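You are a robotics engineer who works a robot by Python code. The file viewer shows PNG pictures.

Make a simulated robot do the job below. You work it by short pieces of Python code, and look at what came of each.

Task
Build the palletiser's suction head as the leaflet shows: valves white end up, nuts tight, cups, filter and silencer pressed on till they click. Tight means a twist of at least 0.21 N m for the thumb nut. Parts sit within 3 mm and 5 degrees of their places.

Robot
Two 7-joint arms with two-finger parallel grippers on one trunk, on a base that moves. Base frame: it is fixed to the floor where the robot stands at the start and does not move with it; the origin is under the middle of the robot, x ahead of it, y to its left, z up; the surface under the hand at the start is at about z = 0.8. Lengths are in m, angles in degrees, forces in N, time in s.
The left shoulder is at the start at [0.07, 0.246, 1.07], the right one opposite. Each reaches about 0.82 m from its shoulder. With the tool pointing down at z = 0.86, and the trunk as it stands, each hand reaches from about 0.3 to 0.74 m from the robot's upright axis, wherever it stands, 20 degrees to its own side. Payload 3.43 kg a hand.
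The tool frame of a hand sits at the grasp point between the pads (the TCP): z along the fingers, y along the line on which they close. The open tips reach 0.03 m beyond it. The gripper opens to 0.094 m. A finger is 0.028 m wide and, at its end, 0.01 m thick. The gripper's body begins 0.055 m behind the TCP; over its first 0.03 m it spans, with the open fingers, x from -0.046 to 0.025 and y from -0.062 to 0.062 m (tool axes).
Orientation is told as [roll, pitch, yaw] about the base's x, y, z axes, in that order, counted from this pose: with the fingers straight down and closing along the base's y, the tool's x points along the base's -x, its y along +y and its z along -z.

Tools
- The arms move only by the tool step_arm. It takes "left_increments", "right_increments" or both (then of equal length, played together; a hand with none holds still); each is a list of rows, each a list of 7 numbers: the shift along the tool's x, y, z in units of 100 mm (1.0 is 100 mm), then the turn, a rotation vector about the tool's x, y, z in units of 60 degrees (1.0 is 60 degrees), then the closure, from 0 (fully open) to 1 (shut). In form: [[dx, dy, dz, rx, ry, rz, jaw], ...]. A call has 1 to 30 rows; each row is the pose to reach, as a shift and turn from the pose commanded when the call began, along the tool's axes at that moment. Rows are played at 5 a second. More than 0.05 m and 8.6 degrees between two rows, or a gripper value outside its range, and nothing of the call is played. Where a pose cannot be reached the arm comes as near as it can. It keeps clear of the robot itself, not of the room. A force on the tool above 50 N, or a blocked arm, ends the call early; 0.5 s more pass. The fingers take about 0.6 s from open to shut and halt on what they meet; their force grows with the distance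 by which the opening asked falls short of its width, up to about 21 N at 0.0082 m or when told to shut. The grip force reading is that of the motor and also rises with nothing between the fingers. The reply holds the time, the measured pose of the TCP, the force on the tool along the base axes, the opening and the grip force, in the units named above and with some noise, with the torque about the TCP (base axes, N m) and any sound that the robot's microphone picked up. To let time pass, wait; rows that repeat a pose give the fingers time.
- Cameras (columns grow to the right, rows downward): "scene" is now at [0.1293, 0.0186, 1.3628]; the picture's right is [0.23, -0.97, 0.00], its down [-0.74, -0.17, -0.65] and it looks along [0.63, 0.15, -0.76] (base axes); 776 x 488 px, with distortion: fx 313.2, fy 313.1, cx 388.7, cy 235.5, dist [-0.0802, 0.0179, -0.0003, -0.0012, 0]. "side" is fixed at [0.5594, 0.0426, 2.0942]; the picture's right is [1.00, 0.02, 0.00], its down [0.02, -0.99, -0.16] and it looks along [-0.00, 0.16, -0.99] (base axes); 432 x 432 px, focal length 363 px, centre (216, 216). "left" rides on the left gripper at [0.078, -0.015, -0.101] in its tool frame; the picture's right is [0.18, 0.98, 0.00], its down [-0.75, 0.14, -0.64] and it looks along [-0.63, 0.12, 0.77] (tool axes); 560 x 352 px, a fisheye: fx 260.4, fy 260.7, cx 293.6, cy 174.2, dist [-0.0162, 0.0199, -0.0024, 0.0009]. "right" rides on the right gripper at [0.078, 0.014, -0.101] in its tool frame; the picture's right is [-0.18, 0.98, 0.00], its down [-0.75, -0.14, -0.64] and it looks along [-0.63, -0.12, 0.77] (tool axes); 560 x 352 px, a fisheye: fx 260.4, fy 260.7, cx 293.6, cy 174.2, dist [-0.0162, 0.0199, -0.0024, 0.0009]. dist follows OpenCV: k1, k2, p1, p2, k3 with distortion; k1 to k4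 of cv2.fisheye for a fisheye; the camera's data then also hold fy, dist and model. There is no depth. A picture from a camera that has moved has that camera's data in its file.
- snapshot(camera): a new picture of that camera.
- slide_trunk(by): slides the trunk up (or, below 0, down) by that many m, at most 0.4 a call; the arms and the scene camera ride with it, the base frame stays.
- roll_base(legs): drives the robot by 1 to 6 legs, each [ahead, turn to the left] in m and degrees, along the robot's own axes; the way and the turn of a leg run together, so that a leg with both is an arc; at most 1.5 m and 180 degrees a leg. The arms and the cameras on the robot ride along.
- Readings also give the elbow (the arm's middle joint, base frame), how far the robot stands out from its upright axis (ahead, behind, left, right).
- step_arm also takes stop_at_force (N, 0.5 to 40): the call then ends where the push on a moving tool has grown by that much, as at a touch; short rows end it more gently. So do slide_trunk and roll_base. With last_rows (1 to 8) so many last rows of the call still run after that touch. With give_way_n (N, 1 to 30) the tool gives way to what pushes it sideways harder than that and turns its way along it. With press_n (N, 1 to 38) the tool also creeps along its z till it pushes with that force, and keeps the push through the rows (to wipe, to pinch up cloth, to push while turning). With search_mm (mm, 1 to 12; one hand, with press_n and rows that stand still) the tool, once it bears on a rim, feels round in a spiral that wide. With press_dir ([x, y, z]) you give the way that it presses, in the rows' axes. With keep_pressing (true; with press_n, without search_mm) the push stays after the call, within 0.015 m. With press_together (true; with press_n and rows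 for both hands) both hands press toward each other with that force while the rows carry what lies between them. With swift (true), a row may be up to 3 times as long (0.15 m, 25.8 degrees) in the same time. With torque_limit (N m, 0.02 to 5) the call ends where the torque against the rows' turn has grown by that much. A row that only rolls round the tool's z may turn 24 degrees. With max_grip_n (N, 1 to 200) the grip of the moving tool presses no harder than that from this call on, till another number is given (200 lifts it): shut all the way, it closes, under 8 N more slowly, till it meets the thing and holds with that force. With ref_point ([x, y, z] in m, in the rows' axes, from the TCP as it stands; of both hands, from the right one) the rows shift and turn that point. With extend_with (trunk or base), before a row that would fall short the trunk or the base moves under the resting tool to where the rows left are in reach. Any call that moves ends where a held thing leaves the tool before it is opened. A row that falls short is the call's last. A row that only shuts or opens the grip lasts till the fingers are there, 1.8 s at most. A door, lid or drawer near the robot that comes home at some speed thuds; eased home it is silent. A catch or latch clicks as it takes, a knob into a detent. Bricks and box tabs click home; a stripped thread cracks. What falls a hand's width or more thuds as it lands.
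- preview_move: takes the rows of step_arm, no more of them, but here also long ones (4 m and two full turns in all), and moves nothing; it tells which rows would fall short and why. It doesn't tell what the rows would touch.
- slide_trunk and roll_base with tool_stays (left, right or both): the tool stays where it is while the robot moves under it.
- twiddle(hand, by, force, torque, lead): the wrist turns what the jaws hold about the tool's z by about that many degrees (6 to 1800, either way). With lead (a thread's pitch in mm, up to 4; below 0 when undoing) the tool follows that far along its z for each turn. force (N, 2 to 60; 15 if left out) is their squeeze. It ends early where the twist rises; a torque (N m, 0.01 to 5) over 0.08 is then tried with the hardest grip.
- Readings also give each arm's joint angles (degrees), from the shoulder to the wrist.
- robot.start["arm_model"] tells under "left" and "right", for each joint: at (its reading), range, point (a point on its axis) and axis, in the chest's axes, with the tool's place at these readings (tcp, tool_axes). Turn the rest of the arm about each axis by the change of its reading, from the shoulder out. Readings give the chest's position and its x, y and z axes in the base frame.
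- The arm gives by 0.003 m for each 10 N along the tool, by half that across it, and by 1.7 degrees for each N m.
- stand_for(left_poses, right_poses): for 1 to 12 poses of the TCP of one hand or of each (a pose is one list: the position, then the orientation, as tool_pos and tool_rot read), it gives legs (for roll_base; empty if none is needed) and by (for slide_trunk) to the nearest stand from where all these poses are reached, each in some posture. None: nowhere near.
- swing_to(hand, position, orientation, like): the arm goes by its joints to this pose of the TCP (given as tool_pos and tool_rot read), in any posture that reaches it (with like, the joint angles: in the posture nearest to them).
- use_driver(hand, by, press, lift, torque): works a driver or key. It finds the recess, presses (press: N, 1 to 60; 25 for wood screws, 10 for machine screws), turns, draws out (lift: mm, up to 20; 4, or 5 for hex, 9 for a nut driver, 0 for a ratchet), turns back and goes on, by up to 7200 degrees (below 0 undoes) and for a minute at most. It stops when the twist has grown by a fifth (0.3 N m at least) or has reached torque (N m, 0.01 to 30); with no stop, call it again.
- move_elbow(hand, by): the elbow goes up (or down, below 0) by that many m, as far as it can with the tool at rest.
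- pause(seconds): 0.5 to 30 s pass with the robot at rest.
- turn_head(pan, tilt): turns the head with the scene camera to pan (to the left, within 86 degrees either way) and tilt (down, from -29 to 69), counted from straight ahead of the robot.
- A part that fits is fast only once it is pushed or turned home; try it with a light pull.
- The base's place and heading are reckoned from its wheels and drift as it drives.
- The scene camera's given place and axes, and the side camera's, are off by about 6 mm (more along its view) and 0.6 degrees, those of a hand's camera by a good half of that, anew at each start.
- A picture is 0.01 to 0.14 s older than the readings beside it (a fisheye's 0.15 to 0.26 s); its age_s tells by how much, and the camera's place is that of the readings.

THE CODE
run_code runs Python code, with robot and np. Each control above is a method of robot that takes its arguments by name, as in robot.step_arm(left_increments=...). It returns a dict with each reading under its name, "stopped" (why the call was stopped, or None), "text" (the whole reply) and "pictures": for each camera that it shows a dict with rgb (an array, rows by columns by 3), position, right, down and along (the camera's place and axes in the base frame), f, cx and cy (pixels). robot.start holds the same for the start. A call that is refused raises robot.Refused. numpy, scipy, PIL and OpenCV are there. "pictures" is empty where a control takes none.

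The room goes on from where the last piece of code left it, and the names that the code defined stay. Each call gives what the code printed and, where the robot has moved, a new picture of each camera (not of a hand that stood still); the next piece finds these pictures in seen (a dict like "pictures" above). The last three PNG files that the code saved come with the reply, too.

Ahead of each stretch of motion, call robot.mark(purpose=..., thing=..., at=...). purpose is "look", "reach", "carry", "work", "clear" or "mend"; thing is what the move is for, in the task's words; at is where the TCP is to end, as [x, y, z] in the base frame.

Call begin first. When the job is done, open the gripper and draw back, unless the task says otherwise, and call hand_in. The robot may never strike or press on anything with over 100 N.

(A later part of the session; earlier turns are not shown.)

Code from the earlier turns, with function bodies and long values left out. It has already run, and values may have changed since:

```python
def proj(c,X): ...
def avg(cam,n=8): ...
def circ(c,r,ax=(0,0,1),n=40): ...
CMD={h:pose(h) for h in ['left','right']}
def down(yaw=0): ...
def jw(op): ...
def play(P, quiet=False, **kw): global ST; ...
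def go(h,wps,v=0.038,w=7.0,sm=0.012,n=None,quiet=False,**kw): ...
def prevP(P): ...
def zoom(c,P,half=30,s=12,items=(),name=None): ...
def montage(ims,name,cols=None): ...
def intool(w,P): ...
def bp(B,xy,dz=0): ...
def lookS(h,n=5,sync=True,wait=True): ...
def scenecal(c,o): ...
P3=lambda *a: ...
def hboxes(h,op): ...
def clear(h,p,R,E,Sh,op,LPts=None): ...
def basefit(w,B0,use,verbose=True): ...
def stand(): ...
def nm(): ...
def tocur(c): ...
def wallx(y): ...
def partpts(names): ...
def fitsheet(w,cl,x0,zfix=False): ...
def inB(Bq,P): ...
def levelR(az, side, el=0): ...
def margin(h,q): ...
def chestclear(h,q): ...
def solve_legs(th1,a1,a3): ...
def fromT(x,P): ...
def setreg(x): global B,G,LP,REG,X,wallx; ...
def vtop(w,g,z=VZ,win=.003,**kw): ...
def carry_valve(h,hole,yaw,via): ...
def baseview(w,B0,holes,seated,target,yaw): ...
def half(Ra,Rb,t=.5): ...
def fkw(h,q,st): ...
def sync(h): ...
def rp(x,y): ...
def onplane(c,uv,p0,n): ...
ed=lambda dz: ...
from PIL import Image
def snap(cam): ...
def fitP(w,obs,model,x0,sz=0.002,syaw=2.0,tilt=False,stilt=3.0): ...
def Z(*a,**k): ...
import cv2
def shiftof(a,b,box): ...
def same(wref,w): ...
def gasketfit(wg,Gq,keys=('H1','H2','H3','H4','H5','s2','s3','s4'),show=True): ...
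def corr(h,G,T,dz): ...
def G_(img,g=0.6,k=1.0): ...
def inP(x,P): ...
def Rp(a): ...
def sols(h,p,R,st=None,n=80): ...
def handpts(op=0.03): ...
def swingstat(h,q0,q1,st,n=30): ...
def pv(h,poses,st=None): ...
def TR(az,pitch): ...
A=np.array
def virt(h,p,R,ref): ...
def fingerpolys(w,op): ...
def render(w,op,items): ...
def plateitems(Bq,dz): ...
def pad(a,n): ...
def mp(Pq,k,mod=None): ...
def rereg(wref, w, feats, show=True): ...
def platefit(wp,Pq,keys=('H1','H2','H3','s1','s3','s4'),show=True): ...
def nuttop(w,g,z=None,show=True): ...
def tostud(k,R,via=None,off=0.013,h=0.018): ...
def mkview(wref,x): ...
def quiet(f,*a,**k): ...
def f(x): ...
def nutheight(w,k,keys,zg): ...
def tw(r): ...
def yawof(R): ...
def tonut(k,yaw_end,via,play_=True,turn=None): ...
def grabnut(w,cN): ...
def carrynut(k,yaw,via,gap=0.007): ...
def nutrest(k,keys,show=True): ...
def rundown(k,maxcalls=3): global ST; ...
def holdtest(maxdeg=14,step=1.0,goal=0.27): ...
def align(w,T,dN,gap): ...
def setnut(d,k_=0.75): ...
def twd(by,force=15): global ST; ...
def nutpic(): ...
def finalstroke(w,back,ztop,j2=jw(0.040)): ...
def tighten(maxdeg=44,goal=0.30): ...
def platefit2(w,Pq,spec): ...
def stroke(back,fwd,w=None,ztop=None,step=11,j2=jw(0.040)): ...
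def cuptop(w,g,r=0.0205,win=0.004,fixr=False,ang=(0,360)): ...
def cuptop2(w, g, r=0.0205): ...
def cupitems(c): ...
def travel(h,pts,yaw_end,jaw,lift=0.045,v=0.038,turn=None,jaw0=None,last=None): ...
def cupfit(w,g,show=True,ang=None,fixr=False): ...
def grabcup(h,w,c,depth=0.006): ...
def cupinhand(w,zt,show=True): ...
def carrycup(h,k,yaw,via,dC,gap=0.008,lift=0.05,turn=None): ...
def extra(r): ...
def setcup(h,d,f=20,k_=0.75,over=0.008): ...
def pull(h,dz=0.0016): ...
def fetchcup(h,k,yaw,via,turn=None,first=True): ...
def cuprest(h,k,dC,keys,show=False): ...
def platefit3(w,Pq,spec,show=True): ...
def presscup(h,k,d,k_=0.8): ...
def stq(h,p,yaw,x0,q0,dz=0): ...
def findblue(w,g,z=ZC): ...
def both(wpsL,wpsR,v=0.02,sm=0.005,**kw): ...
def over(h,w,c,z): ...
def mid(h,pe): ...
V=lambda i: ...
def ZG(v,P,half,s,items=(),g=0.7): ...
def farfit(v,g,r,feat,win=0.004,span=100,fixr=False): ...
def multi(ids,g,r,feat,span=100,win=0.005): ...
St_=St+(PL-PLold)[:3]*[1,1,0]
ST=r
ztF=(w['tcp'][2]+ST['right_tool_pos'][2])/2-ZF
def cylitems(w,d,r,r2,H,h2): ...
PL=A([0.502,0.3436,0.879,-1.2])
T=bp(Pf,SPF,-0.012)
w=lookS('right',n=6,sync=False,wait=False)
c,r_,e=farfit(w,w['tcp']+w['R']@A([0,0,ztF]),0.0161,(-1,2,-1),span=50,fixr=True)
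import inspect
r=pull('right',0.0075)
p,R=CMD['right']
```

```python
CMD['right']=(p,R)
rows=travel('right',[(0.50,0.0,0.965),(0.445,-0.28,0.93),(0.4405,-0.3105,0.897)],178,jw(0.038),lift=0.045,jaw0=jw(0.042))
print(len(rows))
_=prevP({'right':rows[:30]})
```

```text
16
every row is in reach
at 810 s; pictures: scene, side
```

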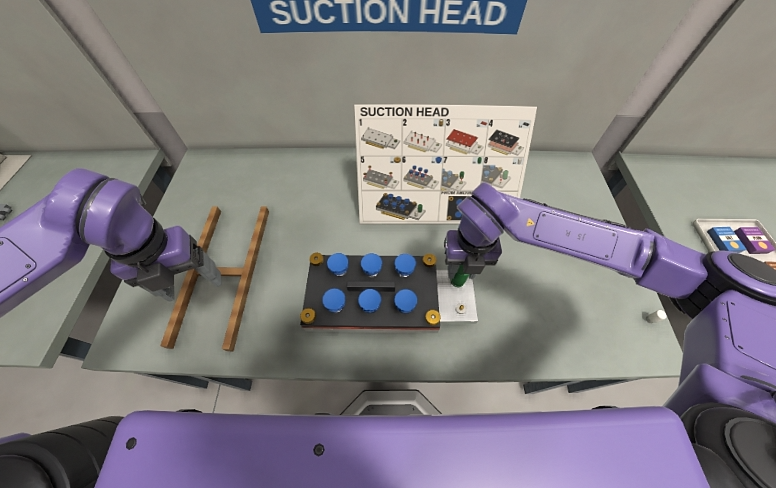

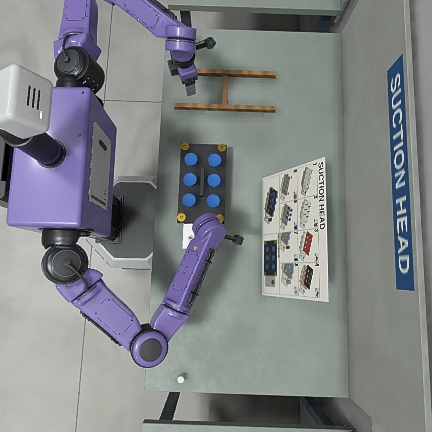

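```python
robot.mark(purpose='clear',thing='filter',at=[0.532,0.152,0.965])
p,R=CMD['right']
play({'right':[(A([p[0],p[1],0.9192]),R,jw(0.042))]},True)
print(ST['right_gripper_opening'] if 'right_gripper_opening' in ST else [k for k in ST])
robot.mark(purpose='reach',thing='silencer',at=[0.4405,-0.3105,0.897])
rows=travel('right',[(0.50,0.0,0.965),(0.445,-0.28,0.93),(0.4405,-0.3105,0.897)],178,jw(0.038),lift=0.05,jaw0=jw(0.042))
r=play({'right':rows})
w=lookS('right')
c,r_,e=farfit(w,St_,0.0105,(1,1,1),span=180)
print(c,r_,e,intool(w,c))
ZG(w,c,0.04,6,[(circ(c,r_),(255,0,0),'l')])
```

```text
['stopped', 'text', 'clock', 'left_tool_pos', 'left_tool_rot', 'left_ft_force', 'left_ft_torque', 'left_opening', 'left_gripper_force', 'left_joint angles', 'left_elbow', 'right_tool_pos', 'right_tool_rot', 'right_ft_force', 'right_ft_torque', 'right_opening', 'right_gripper_force', 'right_joint angles', 'right_elbow', "right joints allow a turn about the tool's z of", 'trunk travel left (down, up)', 'robot x, y, heading', 'stands out', 'chest position', 'chest axes', 'head pan, tilt', 'pictures']
right pos [ 0.4388 -0.3101  0.8957] rot [0.1, -0.2, 177.7] F [0.6, 0.6, -0.7] T [-0.02, 0.0, -0.01] open 0.0385 0.1 q [57.1, 103.7, 92.9, 95.8, 75.6, 71.0, -26.8]
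  t 814.6 chest [0.1204, 0.3023, 1.226] stopped: None | right joints allow a turn about the tool's z of: [200.0, -140.0]
view 121 right cam-tcp [ 0.4367 -0.3108  0.8968] [  0.06  -0.01 177.65] cmd [ 0.4405 -0.3105  0.897 ] meas [ 0.4392 -0.3104  0.8956]
[ 0.4422 -0.3113  0.8404] 0.010484816324128041 7.449363197550668e-05 [0.0044 0.0004 0.0558]
Traceback (most recent call last):
  File "code185", line 3, in ZG
    def ZG(v,P,half,s,items=(),g=0.7): return Z({**v,'rgb':G_(v['rgb'],g)},P,half=half,s=s,items=items)
                                              ~^^^^^^^^^^^^^^^^^^^^^^^^^^^^^^^^^^^^^^^^^^^^^^^^^^^^^^^^
  File "code90", line 1, in Z
    def Z(*a,**k): return zoom(*a,**k)[0]
                          ~~~~^^^^^^^^
  File "code16", line 26, in zoom
    draw(c,s,box,list(items),name or '_t.png')
    ~~~~^^^^^^^^^^^^^^^^^^^^^^^^^^^^^^^^^^^^^^
  File "code5", line 20, in draw
    if kind=='l': cv2.polylines(im,[np.round(uv*16).astype(np.int32)],False,col,1,cv2.LINE_AA,4)
                  ~~~~~~~~~~~~~^^^^^^^^^^^^^^^^^^^^^^^^^^^^^^^^^^^^^^^^^^^^^^^^^^^^^^^^^^^^^^^^^
cv2.error: OpenCV(4.12.0) :-1: error: (-5:Bad argument) in function 'polylines'
> Overload resolution failed:
>  - Layout of the output array img is incompatible with cv::Mat
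>  - Expected Ptr<cv::UMat> for argument 'img'
at 815 s; pictures: scene, right, side
```

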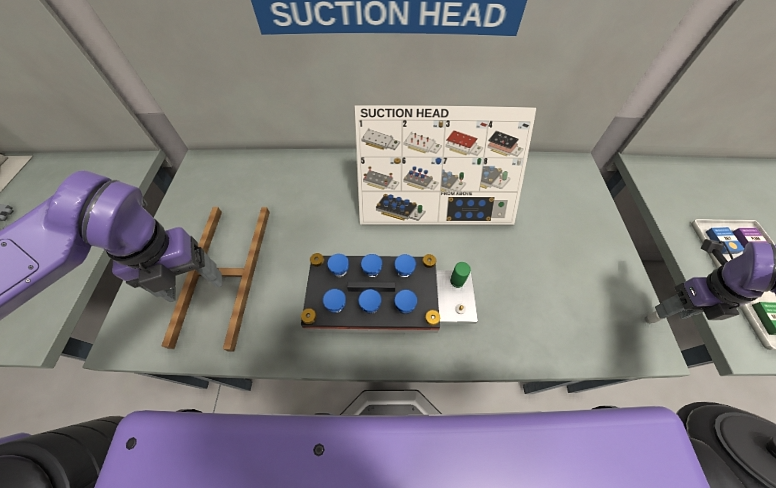

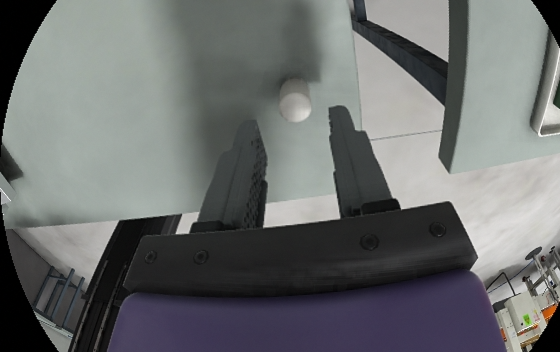

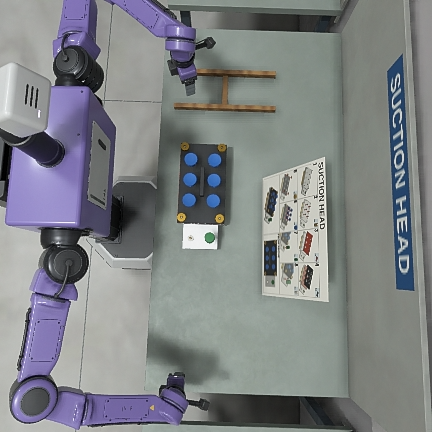

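```python
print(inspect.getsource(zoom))
im=ZG(w,c,45,8,[(circ(c,r_),(255,0,0),'l'),(circ(c-[0,0,0.0405],0.0075),(255,0,255),'l'),(circ(c-[0,0,0.03],0.0105),(255,255,0),'l')])
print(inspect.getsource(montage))
montage([im])
```

```text
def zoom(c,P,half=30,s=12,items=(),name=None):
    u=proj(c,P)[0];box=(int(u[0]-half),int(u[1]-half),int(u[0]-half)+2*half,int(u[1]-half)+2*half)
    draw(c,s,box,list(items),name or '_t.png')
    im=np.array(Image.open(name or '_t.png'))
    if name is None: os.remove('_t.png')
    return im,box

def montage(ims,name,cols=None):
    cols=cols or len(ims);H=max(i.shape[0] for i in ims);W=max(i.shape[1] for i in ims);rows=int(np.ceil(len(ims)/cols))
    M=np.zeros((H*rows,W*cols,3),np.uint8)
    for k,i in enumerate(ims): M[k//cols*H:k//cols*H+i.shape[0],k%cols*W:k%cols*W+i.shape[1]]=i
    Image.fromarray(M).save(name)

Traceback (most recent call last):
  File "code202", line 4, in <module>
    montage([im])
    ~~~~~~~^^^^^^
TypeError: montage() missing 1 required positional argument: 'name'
at 815 s; pictures: none, as the robot has not moved
```

```python
montage([im],nm())
```

```text
at 815 s; pictures: p114.png
```

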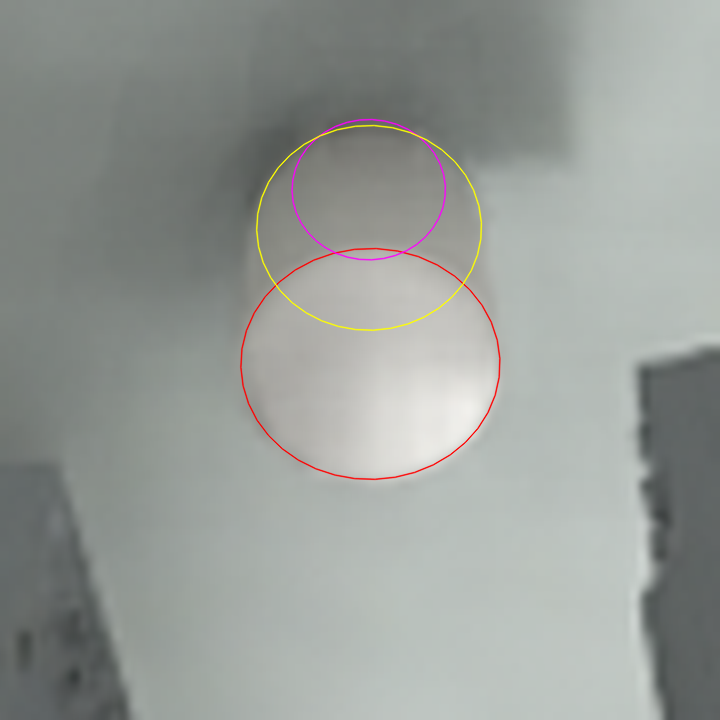

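```python
u=proj(w,c)[0]; print(u)
im0=w['rgb'].astype(float)
x0,y0=int(u[0]-32),int(u[1]-38)
cr=im0[y0:y0+64,x0:x0+64]
a=cv2.resize(np.clip((cr-80)*255/160,0,255).astype(np.uint8),None,fx=10,fy=10,interpolation=cv2.INTER_CUBIC)
g=cr[...,0]-cr[...,1]
b=cv2.resize(np.clip(128+ (g+3)*12,0,255).astype(np.uint8),None,fx=10,fy=10,interpolation=cv2.INTER_CUBIC)
s=avg('scene',6); us=proj(s,c-[0,0,0.02])[0]; print(us)
cs=s['rgb'][int(us[1]-20):int(us[1]+20),int(us[0]-20):int(us[0]+20)]
cs=cv2.resize(np.ascontiguousarray(cs).astype(np.uint8),None,fx=16,fy=16,interpolation=cv2.INTER_CUBIC)
montage([a,np.dstack([b]*3),cs],nm())
```

```text
[294.8063 107.3698]
[649.146  316.5736]
at 815 s; pictures: p115.png
```

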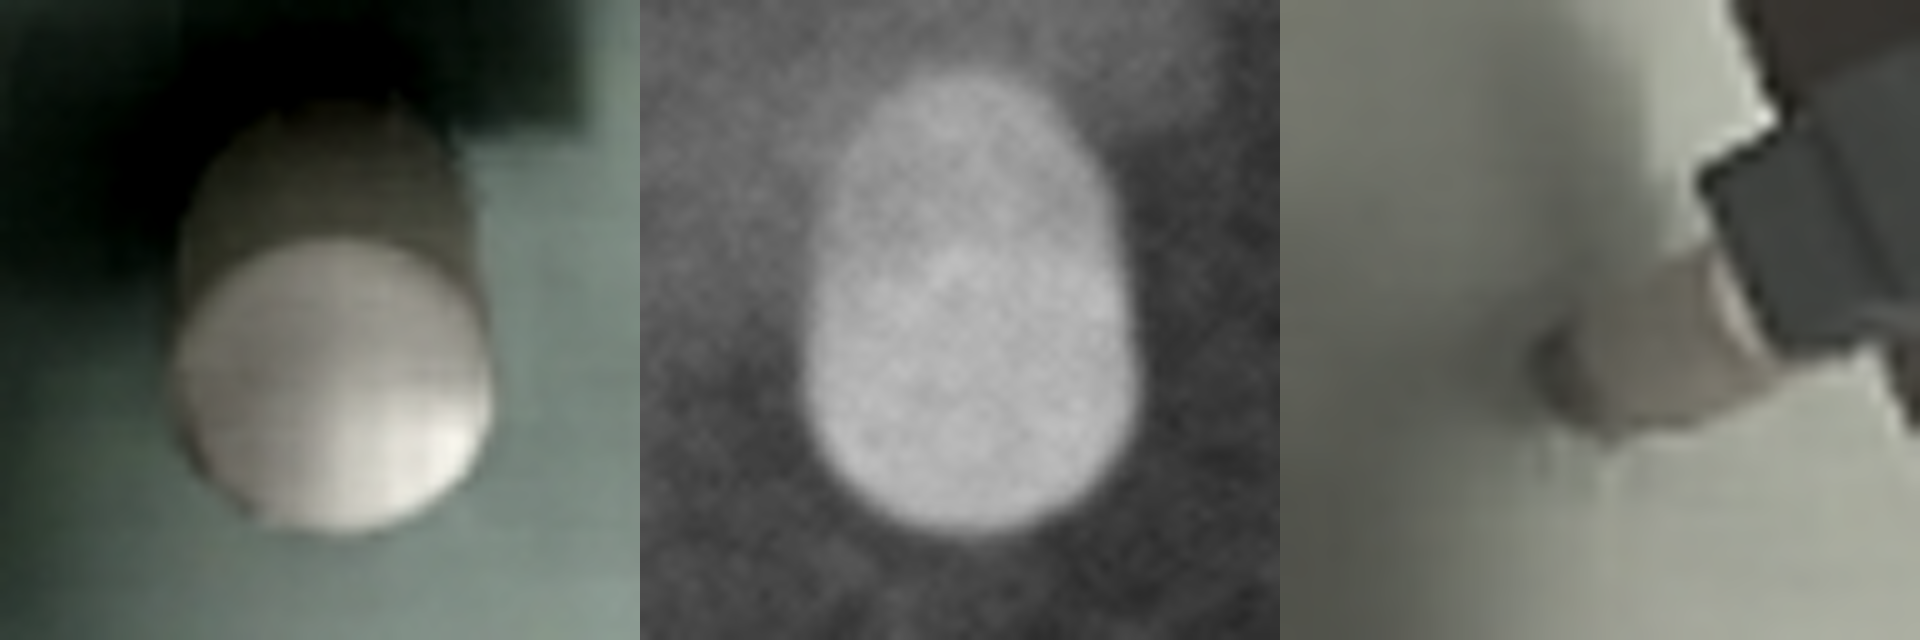

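```python
cS=c.copy()
pe=over('right',w,cS,0.8450)
robot.mark(purpose='reach',thing='silencer',at=[float(v) for v in np.round(pe,4)])
R=down(178)
r=go('right',[(mid('right',pe),R,jw(0.038)),(pe,R,jw(0.038))],v=0.02,sm=0.004)
w=lookS('right')
c,r_,e=farfit(w,cS,0.0105,(1,1,1),span=180)
print(c,r_,e,intool(w,c))
montage([ZG(w,c,60,8,[(circ(c,r_),(255,0,0),'l'),(circ(cS,r_),(0,255,0),'l')])],nm())
```

```text
right pos [ 0.4429 -0.3095  0.8448] rot [-0.4, -0.1, 178.3] F [0.1, 0.2, -0.4] T [0.0, 0.0, 0.03] open 0.0385 0.1 q [56.7, 97.4, 87.0, 89.8, 78.6, 63.5, -25.6]
  t 816.6 chest [0.1205, 0.3019, 1.226] stopped: None | right joints allow a turn about the tool's z of: [190.0, -140.0]
view 122 right cam-tcp [ 0.4419 -0.3086  0.8456] [ -0.4    0.04 178.14] cmd [ 0.4422 -0.3113  0.845 ] meas [ 0.4434 -0.3095  0.8446]
[ 0.4427 -0.3103  0.8404] 0.010852974841207319 9.344259190481405e-05 [0.0001 0.0013 0.0046]
at 817 s; pictures: scene, right, side, p116.png
```

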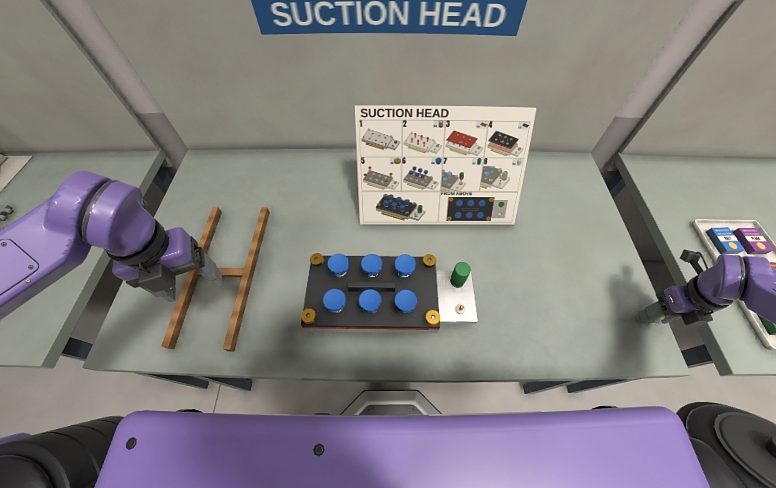

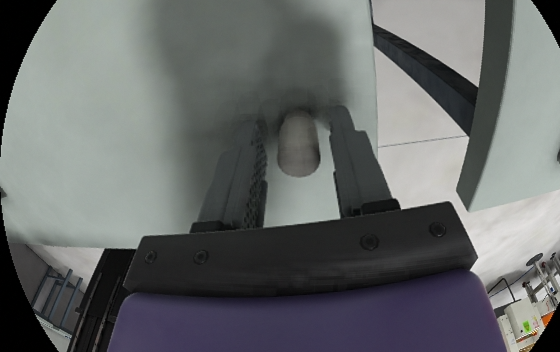

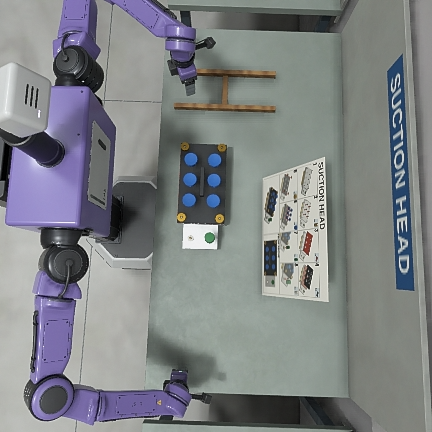

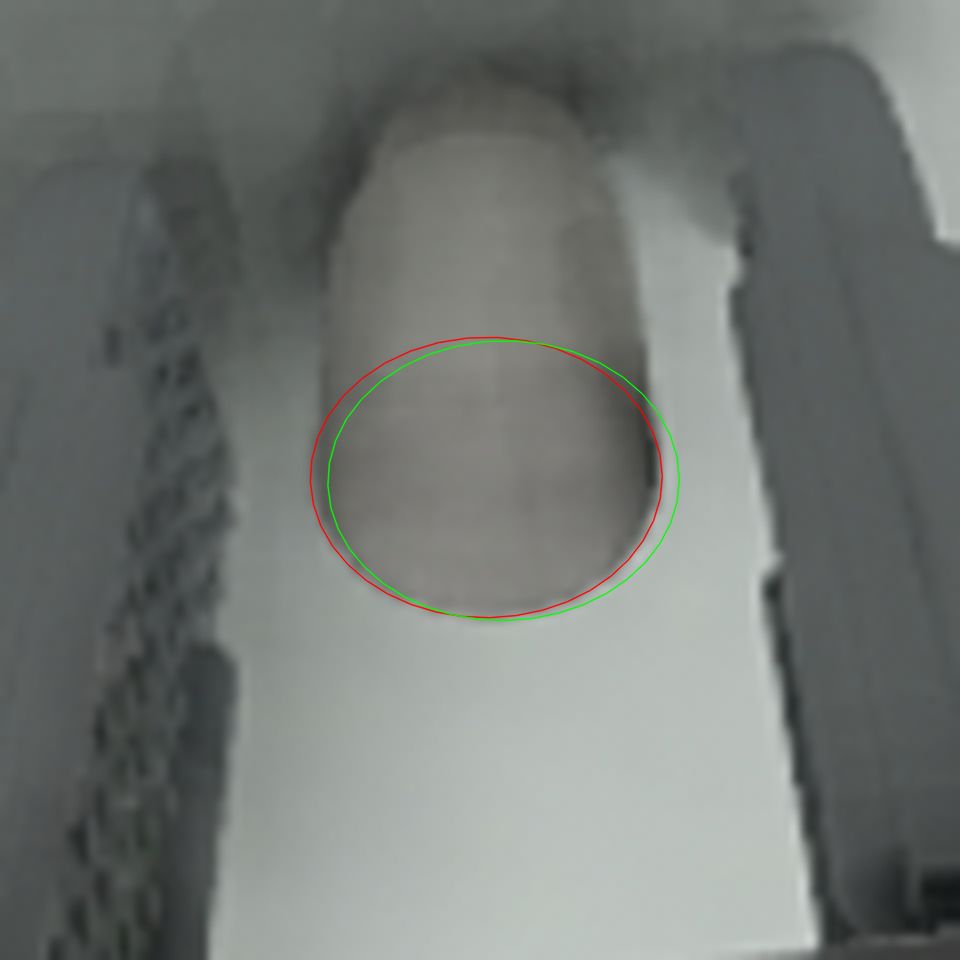

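```python
p,R=CMD['right']; p1=p+[0,-0.0009,0]
r=play({'right':[(p1,R,jw(0.033)),(p1,R,jw(0.028)),(p1,R,jw(0.024)),(p1,R,jw(0.018)),(p1,R,1.0)]})
w=lookS('right')
c,r_,e=farfit(w,c,0.0107,(1,1,1),span=100)
dS=intool(w,c)
print(c,r_,e,dS)
montage([ZG(w,c,60,8,cylitems(w,dS,r_,0.008,0.0405,0.014))],nm())
```

```text
right pos [ 0.4429 -0.3102  0.845 ] rot [-0.4, -0.1, 178.3] F [0.3, -0.4, 0.8] T [-0.01, -0.02, 0.03] open 0.0209 20.4 q [56.7, 97.3, 87.0, 89.5, 78.7, 63.6, -25.8]
  t 818.8 chest [0.1206, 0.302, 1.226] stopped: None | right joints allow a turn about the tool's z of: [190.0, -140.0]
view 123 right cam-tcp [ 0.4421 -0.3103  0.8452] [ -0.42  -0.15 178.25] cmd [ 0.4427 -0.3099  0.8451] meas [ 0.4429 -0.3102  0.845 ]
[ 0.4428 -0.3102  0.8404] 0.011017954325267705 8.000854373188952e-05 [ 0.0003 -0.      0.0047]
at 819 s; pictures: scene, right, side, p117.png
```

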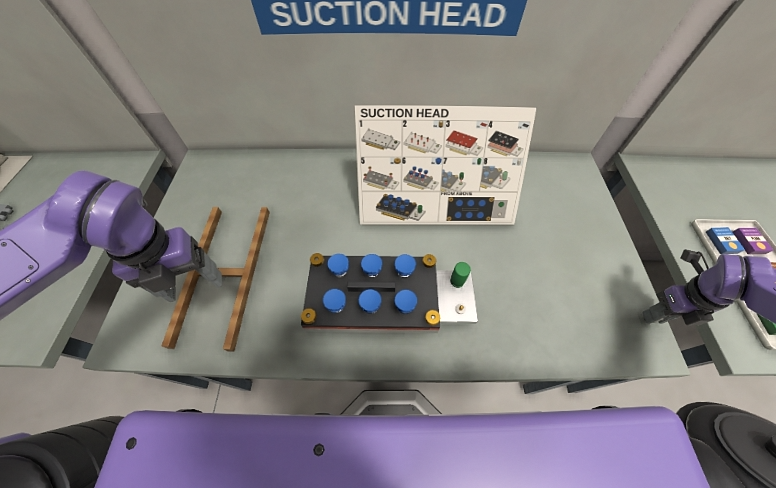

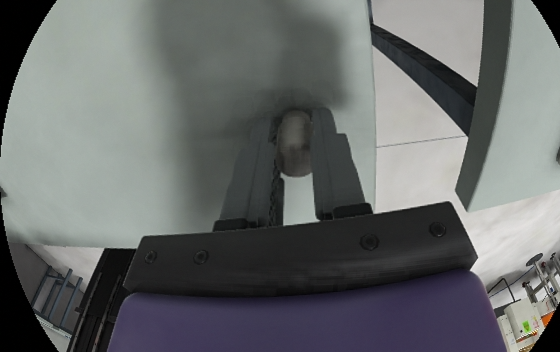

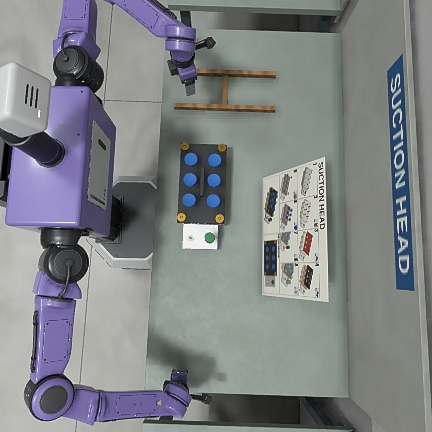

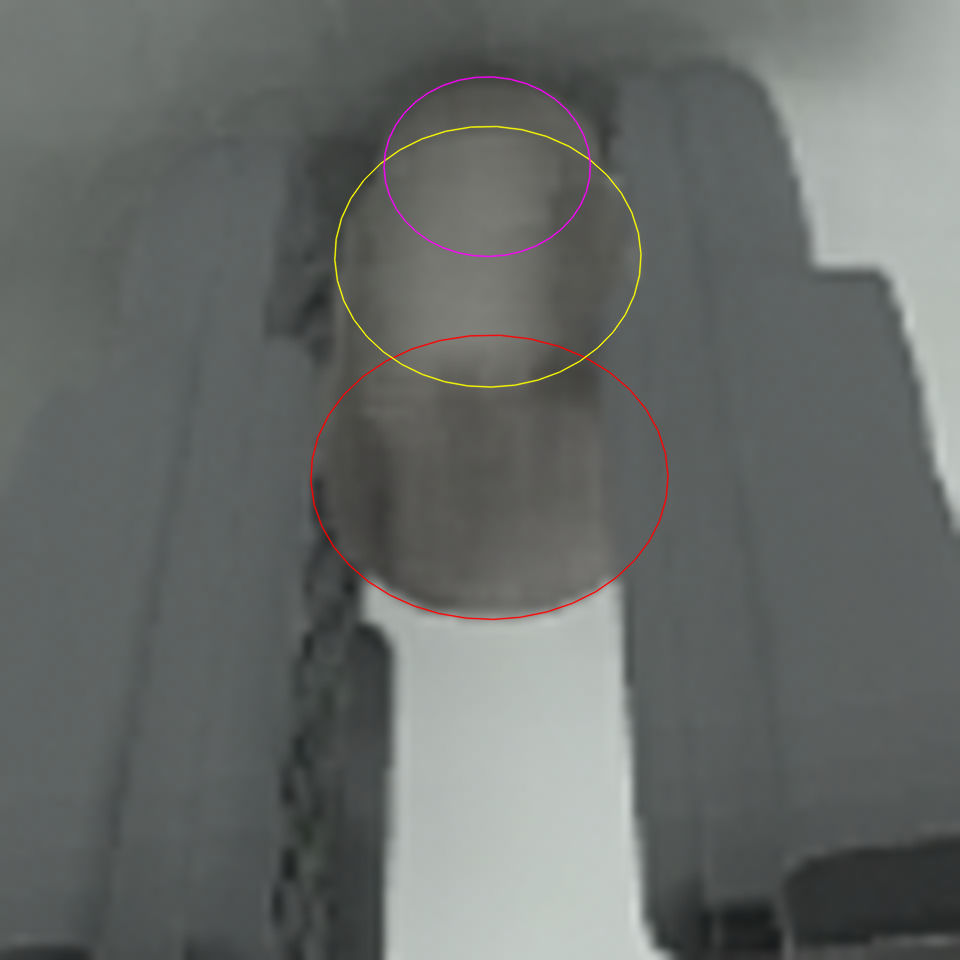

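```python
SPt=bp(PL,(-0.0335,-0.1898),0); SPt[2]=0.867
print(SPt)
robot.mark(purpose='carry',thing='silencer',at=[float(SPt[0]),float(SPt[1]),0.9005])
zh=0.867+0.0452+0.012
rows=travel('right',[(0.450,-0.15,0.93),(0.462,0.08,0.945),(SPt[0],SPt[1]-0.003,0.940)],178,1.0,lift=0.04,last=(SPt[0],SPt[1],zh))
r=play({'right':rows})
w=lookS('right')
PLs=platefit3(w,PL,{'n3':(0,360),'K3':None,'K6':None})
c,r_,e=farfit(w,w['tcp']+w['R']@dS,0.011,(1,1,1),span=50,fixr=True)
print(intool(w,c),e)
S2=bp(PLs,(-0.0335,-0.1898),0); S2[2]=0.867
print(S2, intool(w,S2))
montage([ZG(w,S2,50,9,cylitems(w,dS,0.011,0.008,0.0405,0.014)+[(circ(S2,0.004),(0,255,0),'l'),(circ(S2-[0,0,0.0118],0.011),(0,255,255),'l')],g=1.0),ZG(w,S2,50,9,[],g=1.0)],nm())
```

```text
[0.4645 0.1545 0.867 ]
right pos [0.4644 0.1548 0.9211] rot [0.1, 0.1, 178.3] F [0.2, -0.2, -0.7] T [-0.02, 0.0, -0.01] open 0.0208 20.4 q [62.1, 54.1, 95.5, 131.2, 32.5, 106.5, 44.5]
  t 823.1 chest [0.119, 0.302, 1.2246] stopped: None | right joints allow a turn about the tool's z of: [190.0, -240.0]
view 124 right cam-tcp [0.4628 0.155  0.9219] [  0.09   0.15 178.19] cmd [0.4645 0.1545 0.9242] meas [0.4644 0.1551 0.921 ]
n3 [ 0.0001 -0.0001  0.    ] 0.0038 0.00015
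K3 [-0.0002  0.0009  0.    ] 0.0213 0.00015
K6 [-0.0002 -0.0004  0.    ] 0.0213 7e-05
[ 0.5003  0.3424  0.8794 -1.009   0.      0.    ] [-0.26  0.31  0.64 -0.33 -0.35 -0.04]
[ 0.0008 -0.0003  0.0047] 0.00011530677107581856
[0.4635 0.1533 0.867 ] [-0.0001  0.0017  0.0544]
at 824 s; pictures: scene, right, side, p118.png, p119.png
```

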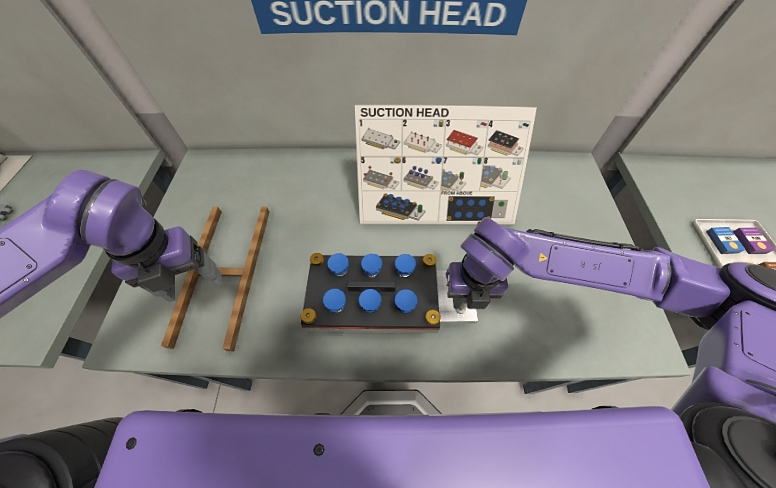

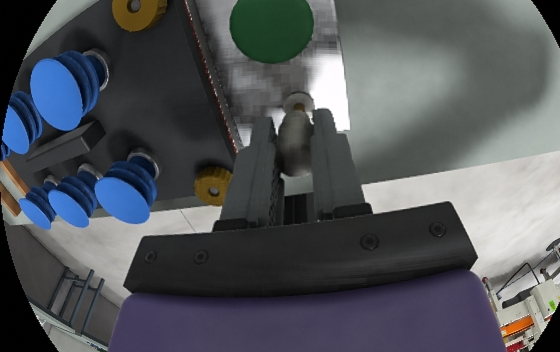

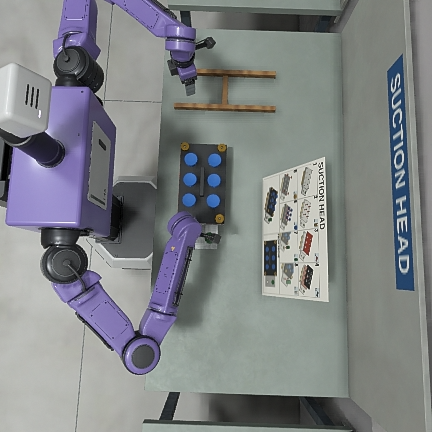

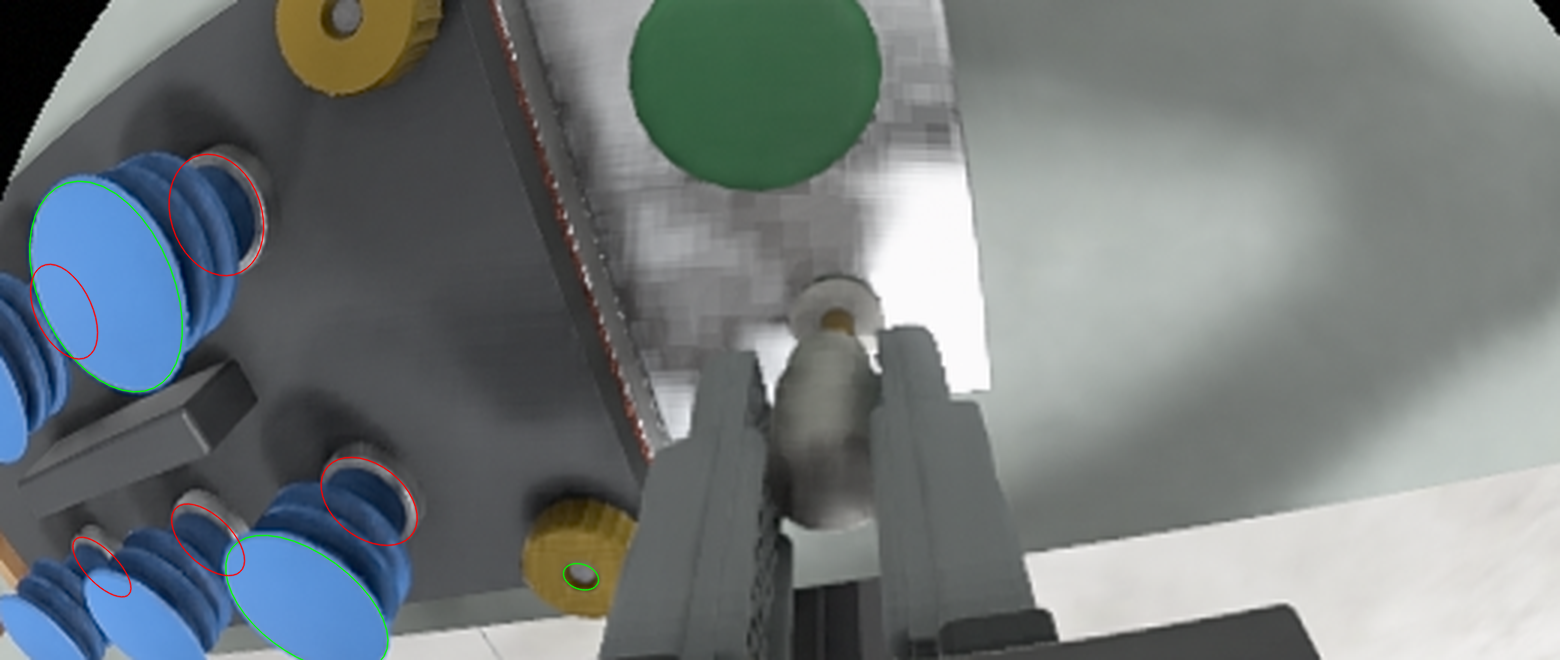

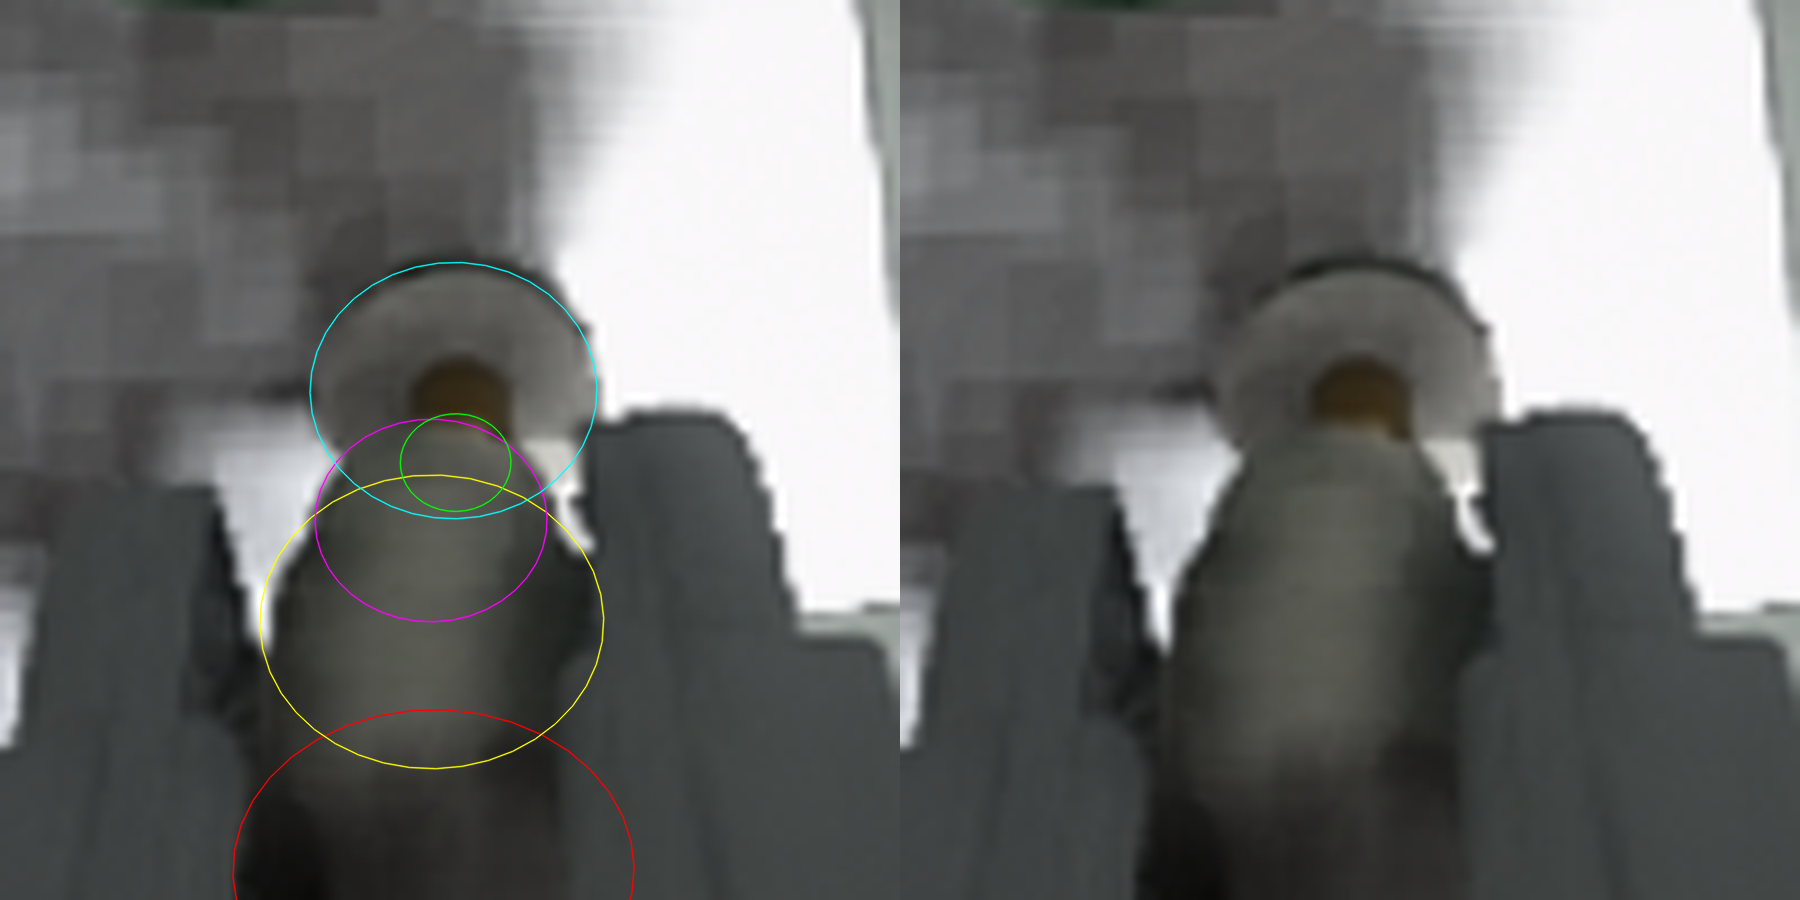

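```python
d=w['R']@A([-0.0004,0.00185,0]); d[2]=-0.0092
print(d)
robot.mark(purpose='work',thing='silencer',at=[0.464,0.1533,0.9003])
r=setcup('right',d,f=18,k_=0.85,over=0.008)
print(r['text'][:900]); print(CMD['right'][0])
```

```text
[-0.0005 -0.0018 -0.0092]
right pos [0.4654 0.1545 0.9003] rot [0.0, 0.0, 177.8] F [0.0, -0.9, 0.4] T [0.07, 0.1, 0.01] open 0.0208 20.6 q [59.2, 54.0, 95.3, 129.7, 30.7, 104.5, 44.9]
  t 827.8 chest [0.1212, 0.3018, 1.2223] stopped: stopped in row 17 (right hand): the force on the tool changed by as much as was asked; the commanded pose now lies on the row's line, as far along as the tool got | right joints allow a turn about the tool's z of: [190.0, -240.0] / heard: snap / stopped in row 17 (right hand): the force on the tool changed by as much as was asked; the commanded pose now lies on the row's line, as far along as the tool got
depth on barb 11.5 mm [0.0, -0.9, 0.4] {'heard': 'snap'}
clock: 827.8
left_tool_pos: [0.4506, 0.6409, 1.0407]
left_tool_rot: [0.0, 0.0, -160.0]
left_ft_force: [0.6, -0.7, 0.1]
left_ft_torque: [0.0, 0.01, 0.02]
left_opening: 0.0692
left_gripper_force: 0.0
left_joint angles: [100.6, 98.2, 81.5, 139.3, 53.3, 113.1, 24.4]
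left_elbow: [0.1822, 0.8361, 1.2172]
right_tool_pos: [0.4654, 0.1545, 0.9003]
right_tool_rot: [0.0, 0.0, 177.8]
right_ft_force: [0.0, -0.9, 0.4]
right_ft_torque: [0.07, 0.1, 0.01]
right_opening: 0.0208
right_gripper_force: 20.6
right_joint angles: [59.2, 54.0, 95.3, 129.7, 30.7, 104.5, 44.9]
right_elbow: [0.3555, -0.1623, 1.126]
right joints allow a turn about the tool's z of: [190.0, -240.0]
trunk travel left (down, up): [-0.803, 0.037]
robot x, y, heading: [0.1157, 0.3006, -0.4]
stands out: [0.45, 0.272, 0.605, 0.528]
chest position: [0.1212, 0.3018, 1.2223]
chest axes: [[1.0, -0.0048, -0.0001], [0.0048, 1.0, 0.0], [0.0001, 0.0
[0.4654 0.1545 0.9003]
at 828 s; pictures: scene, right, side
```

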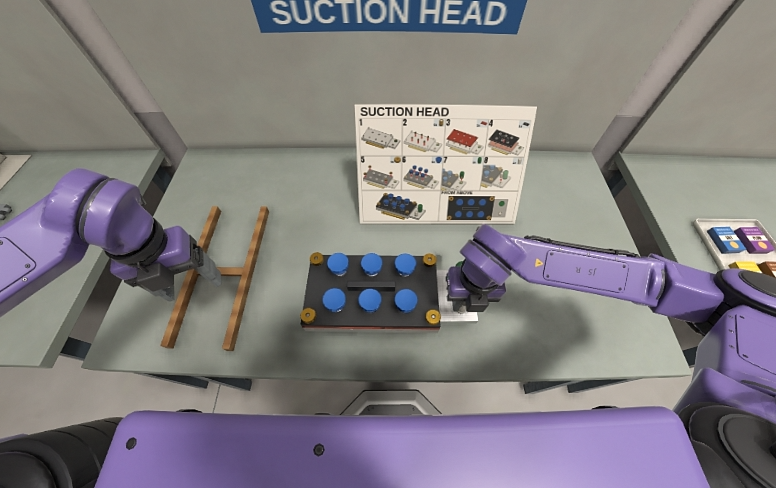

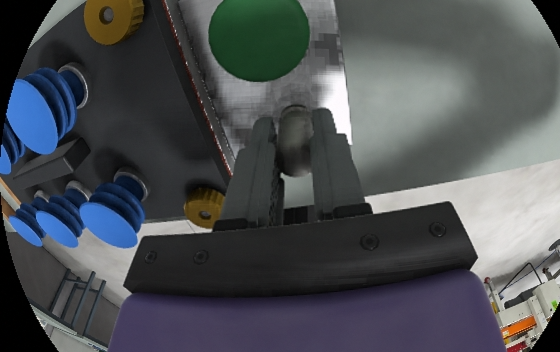

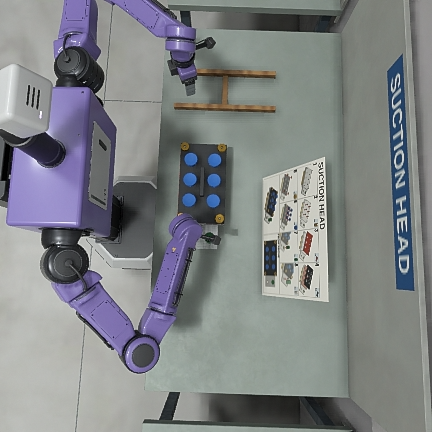

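```python
robot.mark(purpose='work',thing='silencer',at=[0.4654,0.1545,0.902])
r=pull('right',0.0018)
```

```text
pull: F [-0.16, -0.53, -2.08] [-0.7, 0.1, -2.4] rose 0.0 mm {}
at 829 s; pictures: scene, side
```

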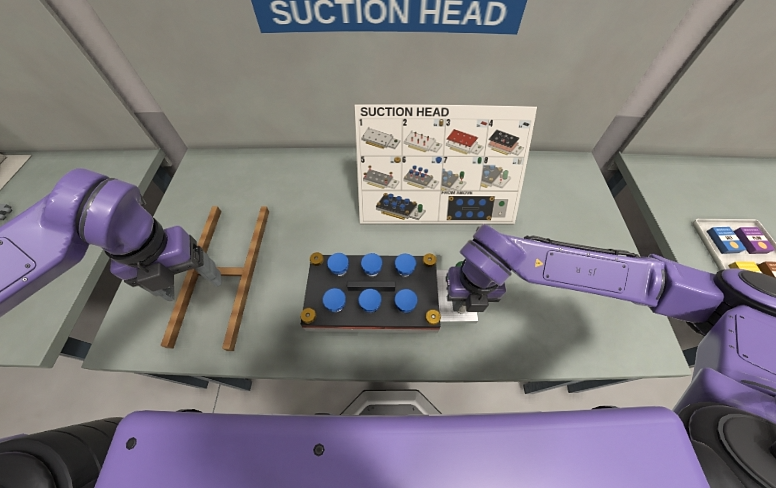

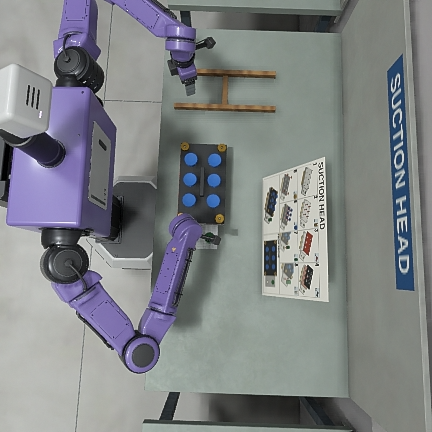

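```python
robot.mark(purpose='clear',thing='silencer',at=[0.45,-0.03,1.03])
p,R=CMD['right']
play({'right':[(A([p[0],p[1],0.9008]),R,jw(0.038))]},True)
rows=travel('right',[(0.46,0.10,0.99),(0.45,-0.03,1.03)],178,jw(0.07),lift=0.05,jaw0=jw(0.038))
r=play({'right':rows})
w=lookS('right',wait=False)
s=avg('scene',8); sd=avg('side',8)
a=cv2.resize(np.ascontiguousarray(s['rgb'][235:345,290:490]).astype(np.uint8),None,fx=8,fy=8,interpolation=cv2.INTER_CUBIC)
Image.fromarray(a).save(nm())
b=cv2.resize(np.ascontiguousarray(s['rgb'][100:230,350:540]).astype(np.uint8),None,fx=8,fy=8,interpolation=cv2.INTER_CUBIC)
Image.fromarray(b).save(nm())
c_=cv2.resize(np.ascontiguousarray(w['rgb'][0:240,0:340]).astype(np.uint8),None,fx=4,fy=4,interpolation=cv2.INTER_CUBIC)
Image.fromarray(c_).save(nm())
```

```text
right pos [ 0.4494 -0.0319  1.0297] rot [0.3, -0.2, 178.3] F [-0.1, 0.1, 0.3] T [-0.04, 0.0, -0.02] open 0.0704 0.1 q [74.5, 96.9, 104.5, 139.4, 56.4, 106.9, 10.1]
  t 831.5 chest [0.1213, 0.3019, 1.2226] stopped: None | right joints allow a turn about the tool's z of: [160.0, -180.0]
view 125 right cam-tcp [ 0.4497 -0.032   1.029 ] [  0.15   0.07 178.22] cmd [ 0.45 -0.03  1.03] meas [ 0.4494 -0.0319  1.0297]
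at 831 s; pictures: scene, right, side, p120.png, p121.png, p122.png
```

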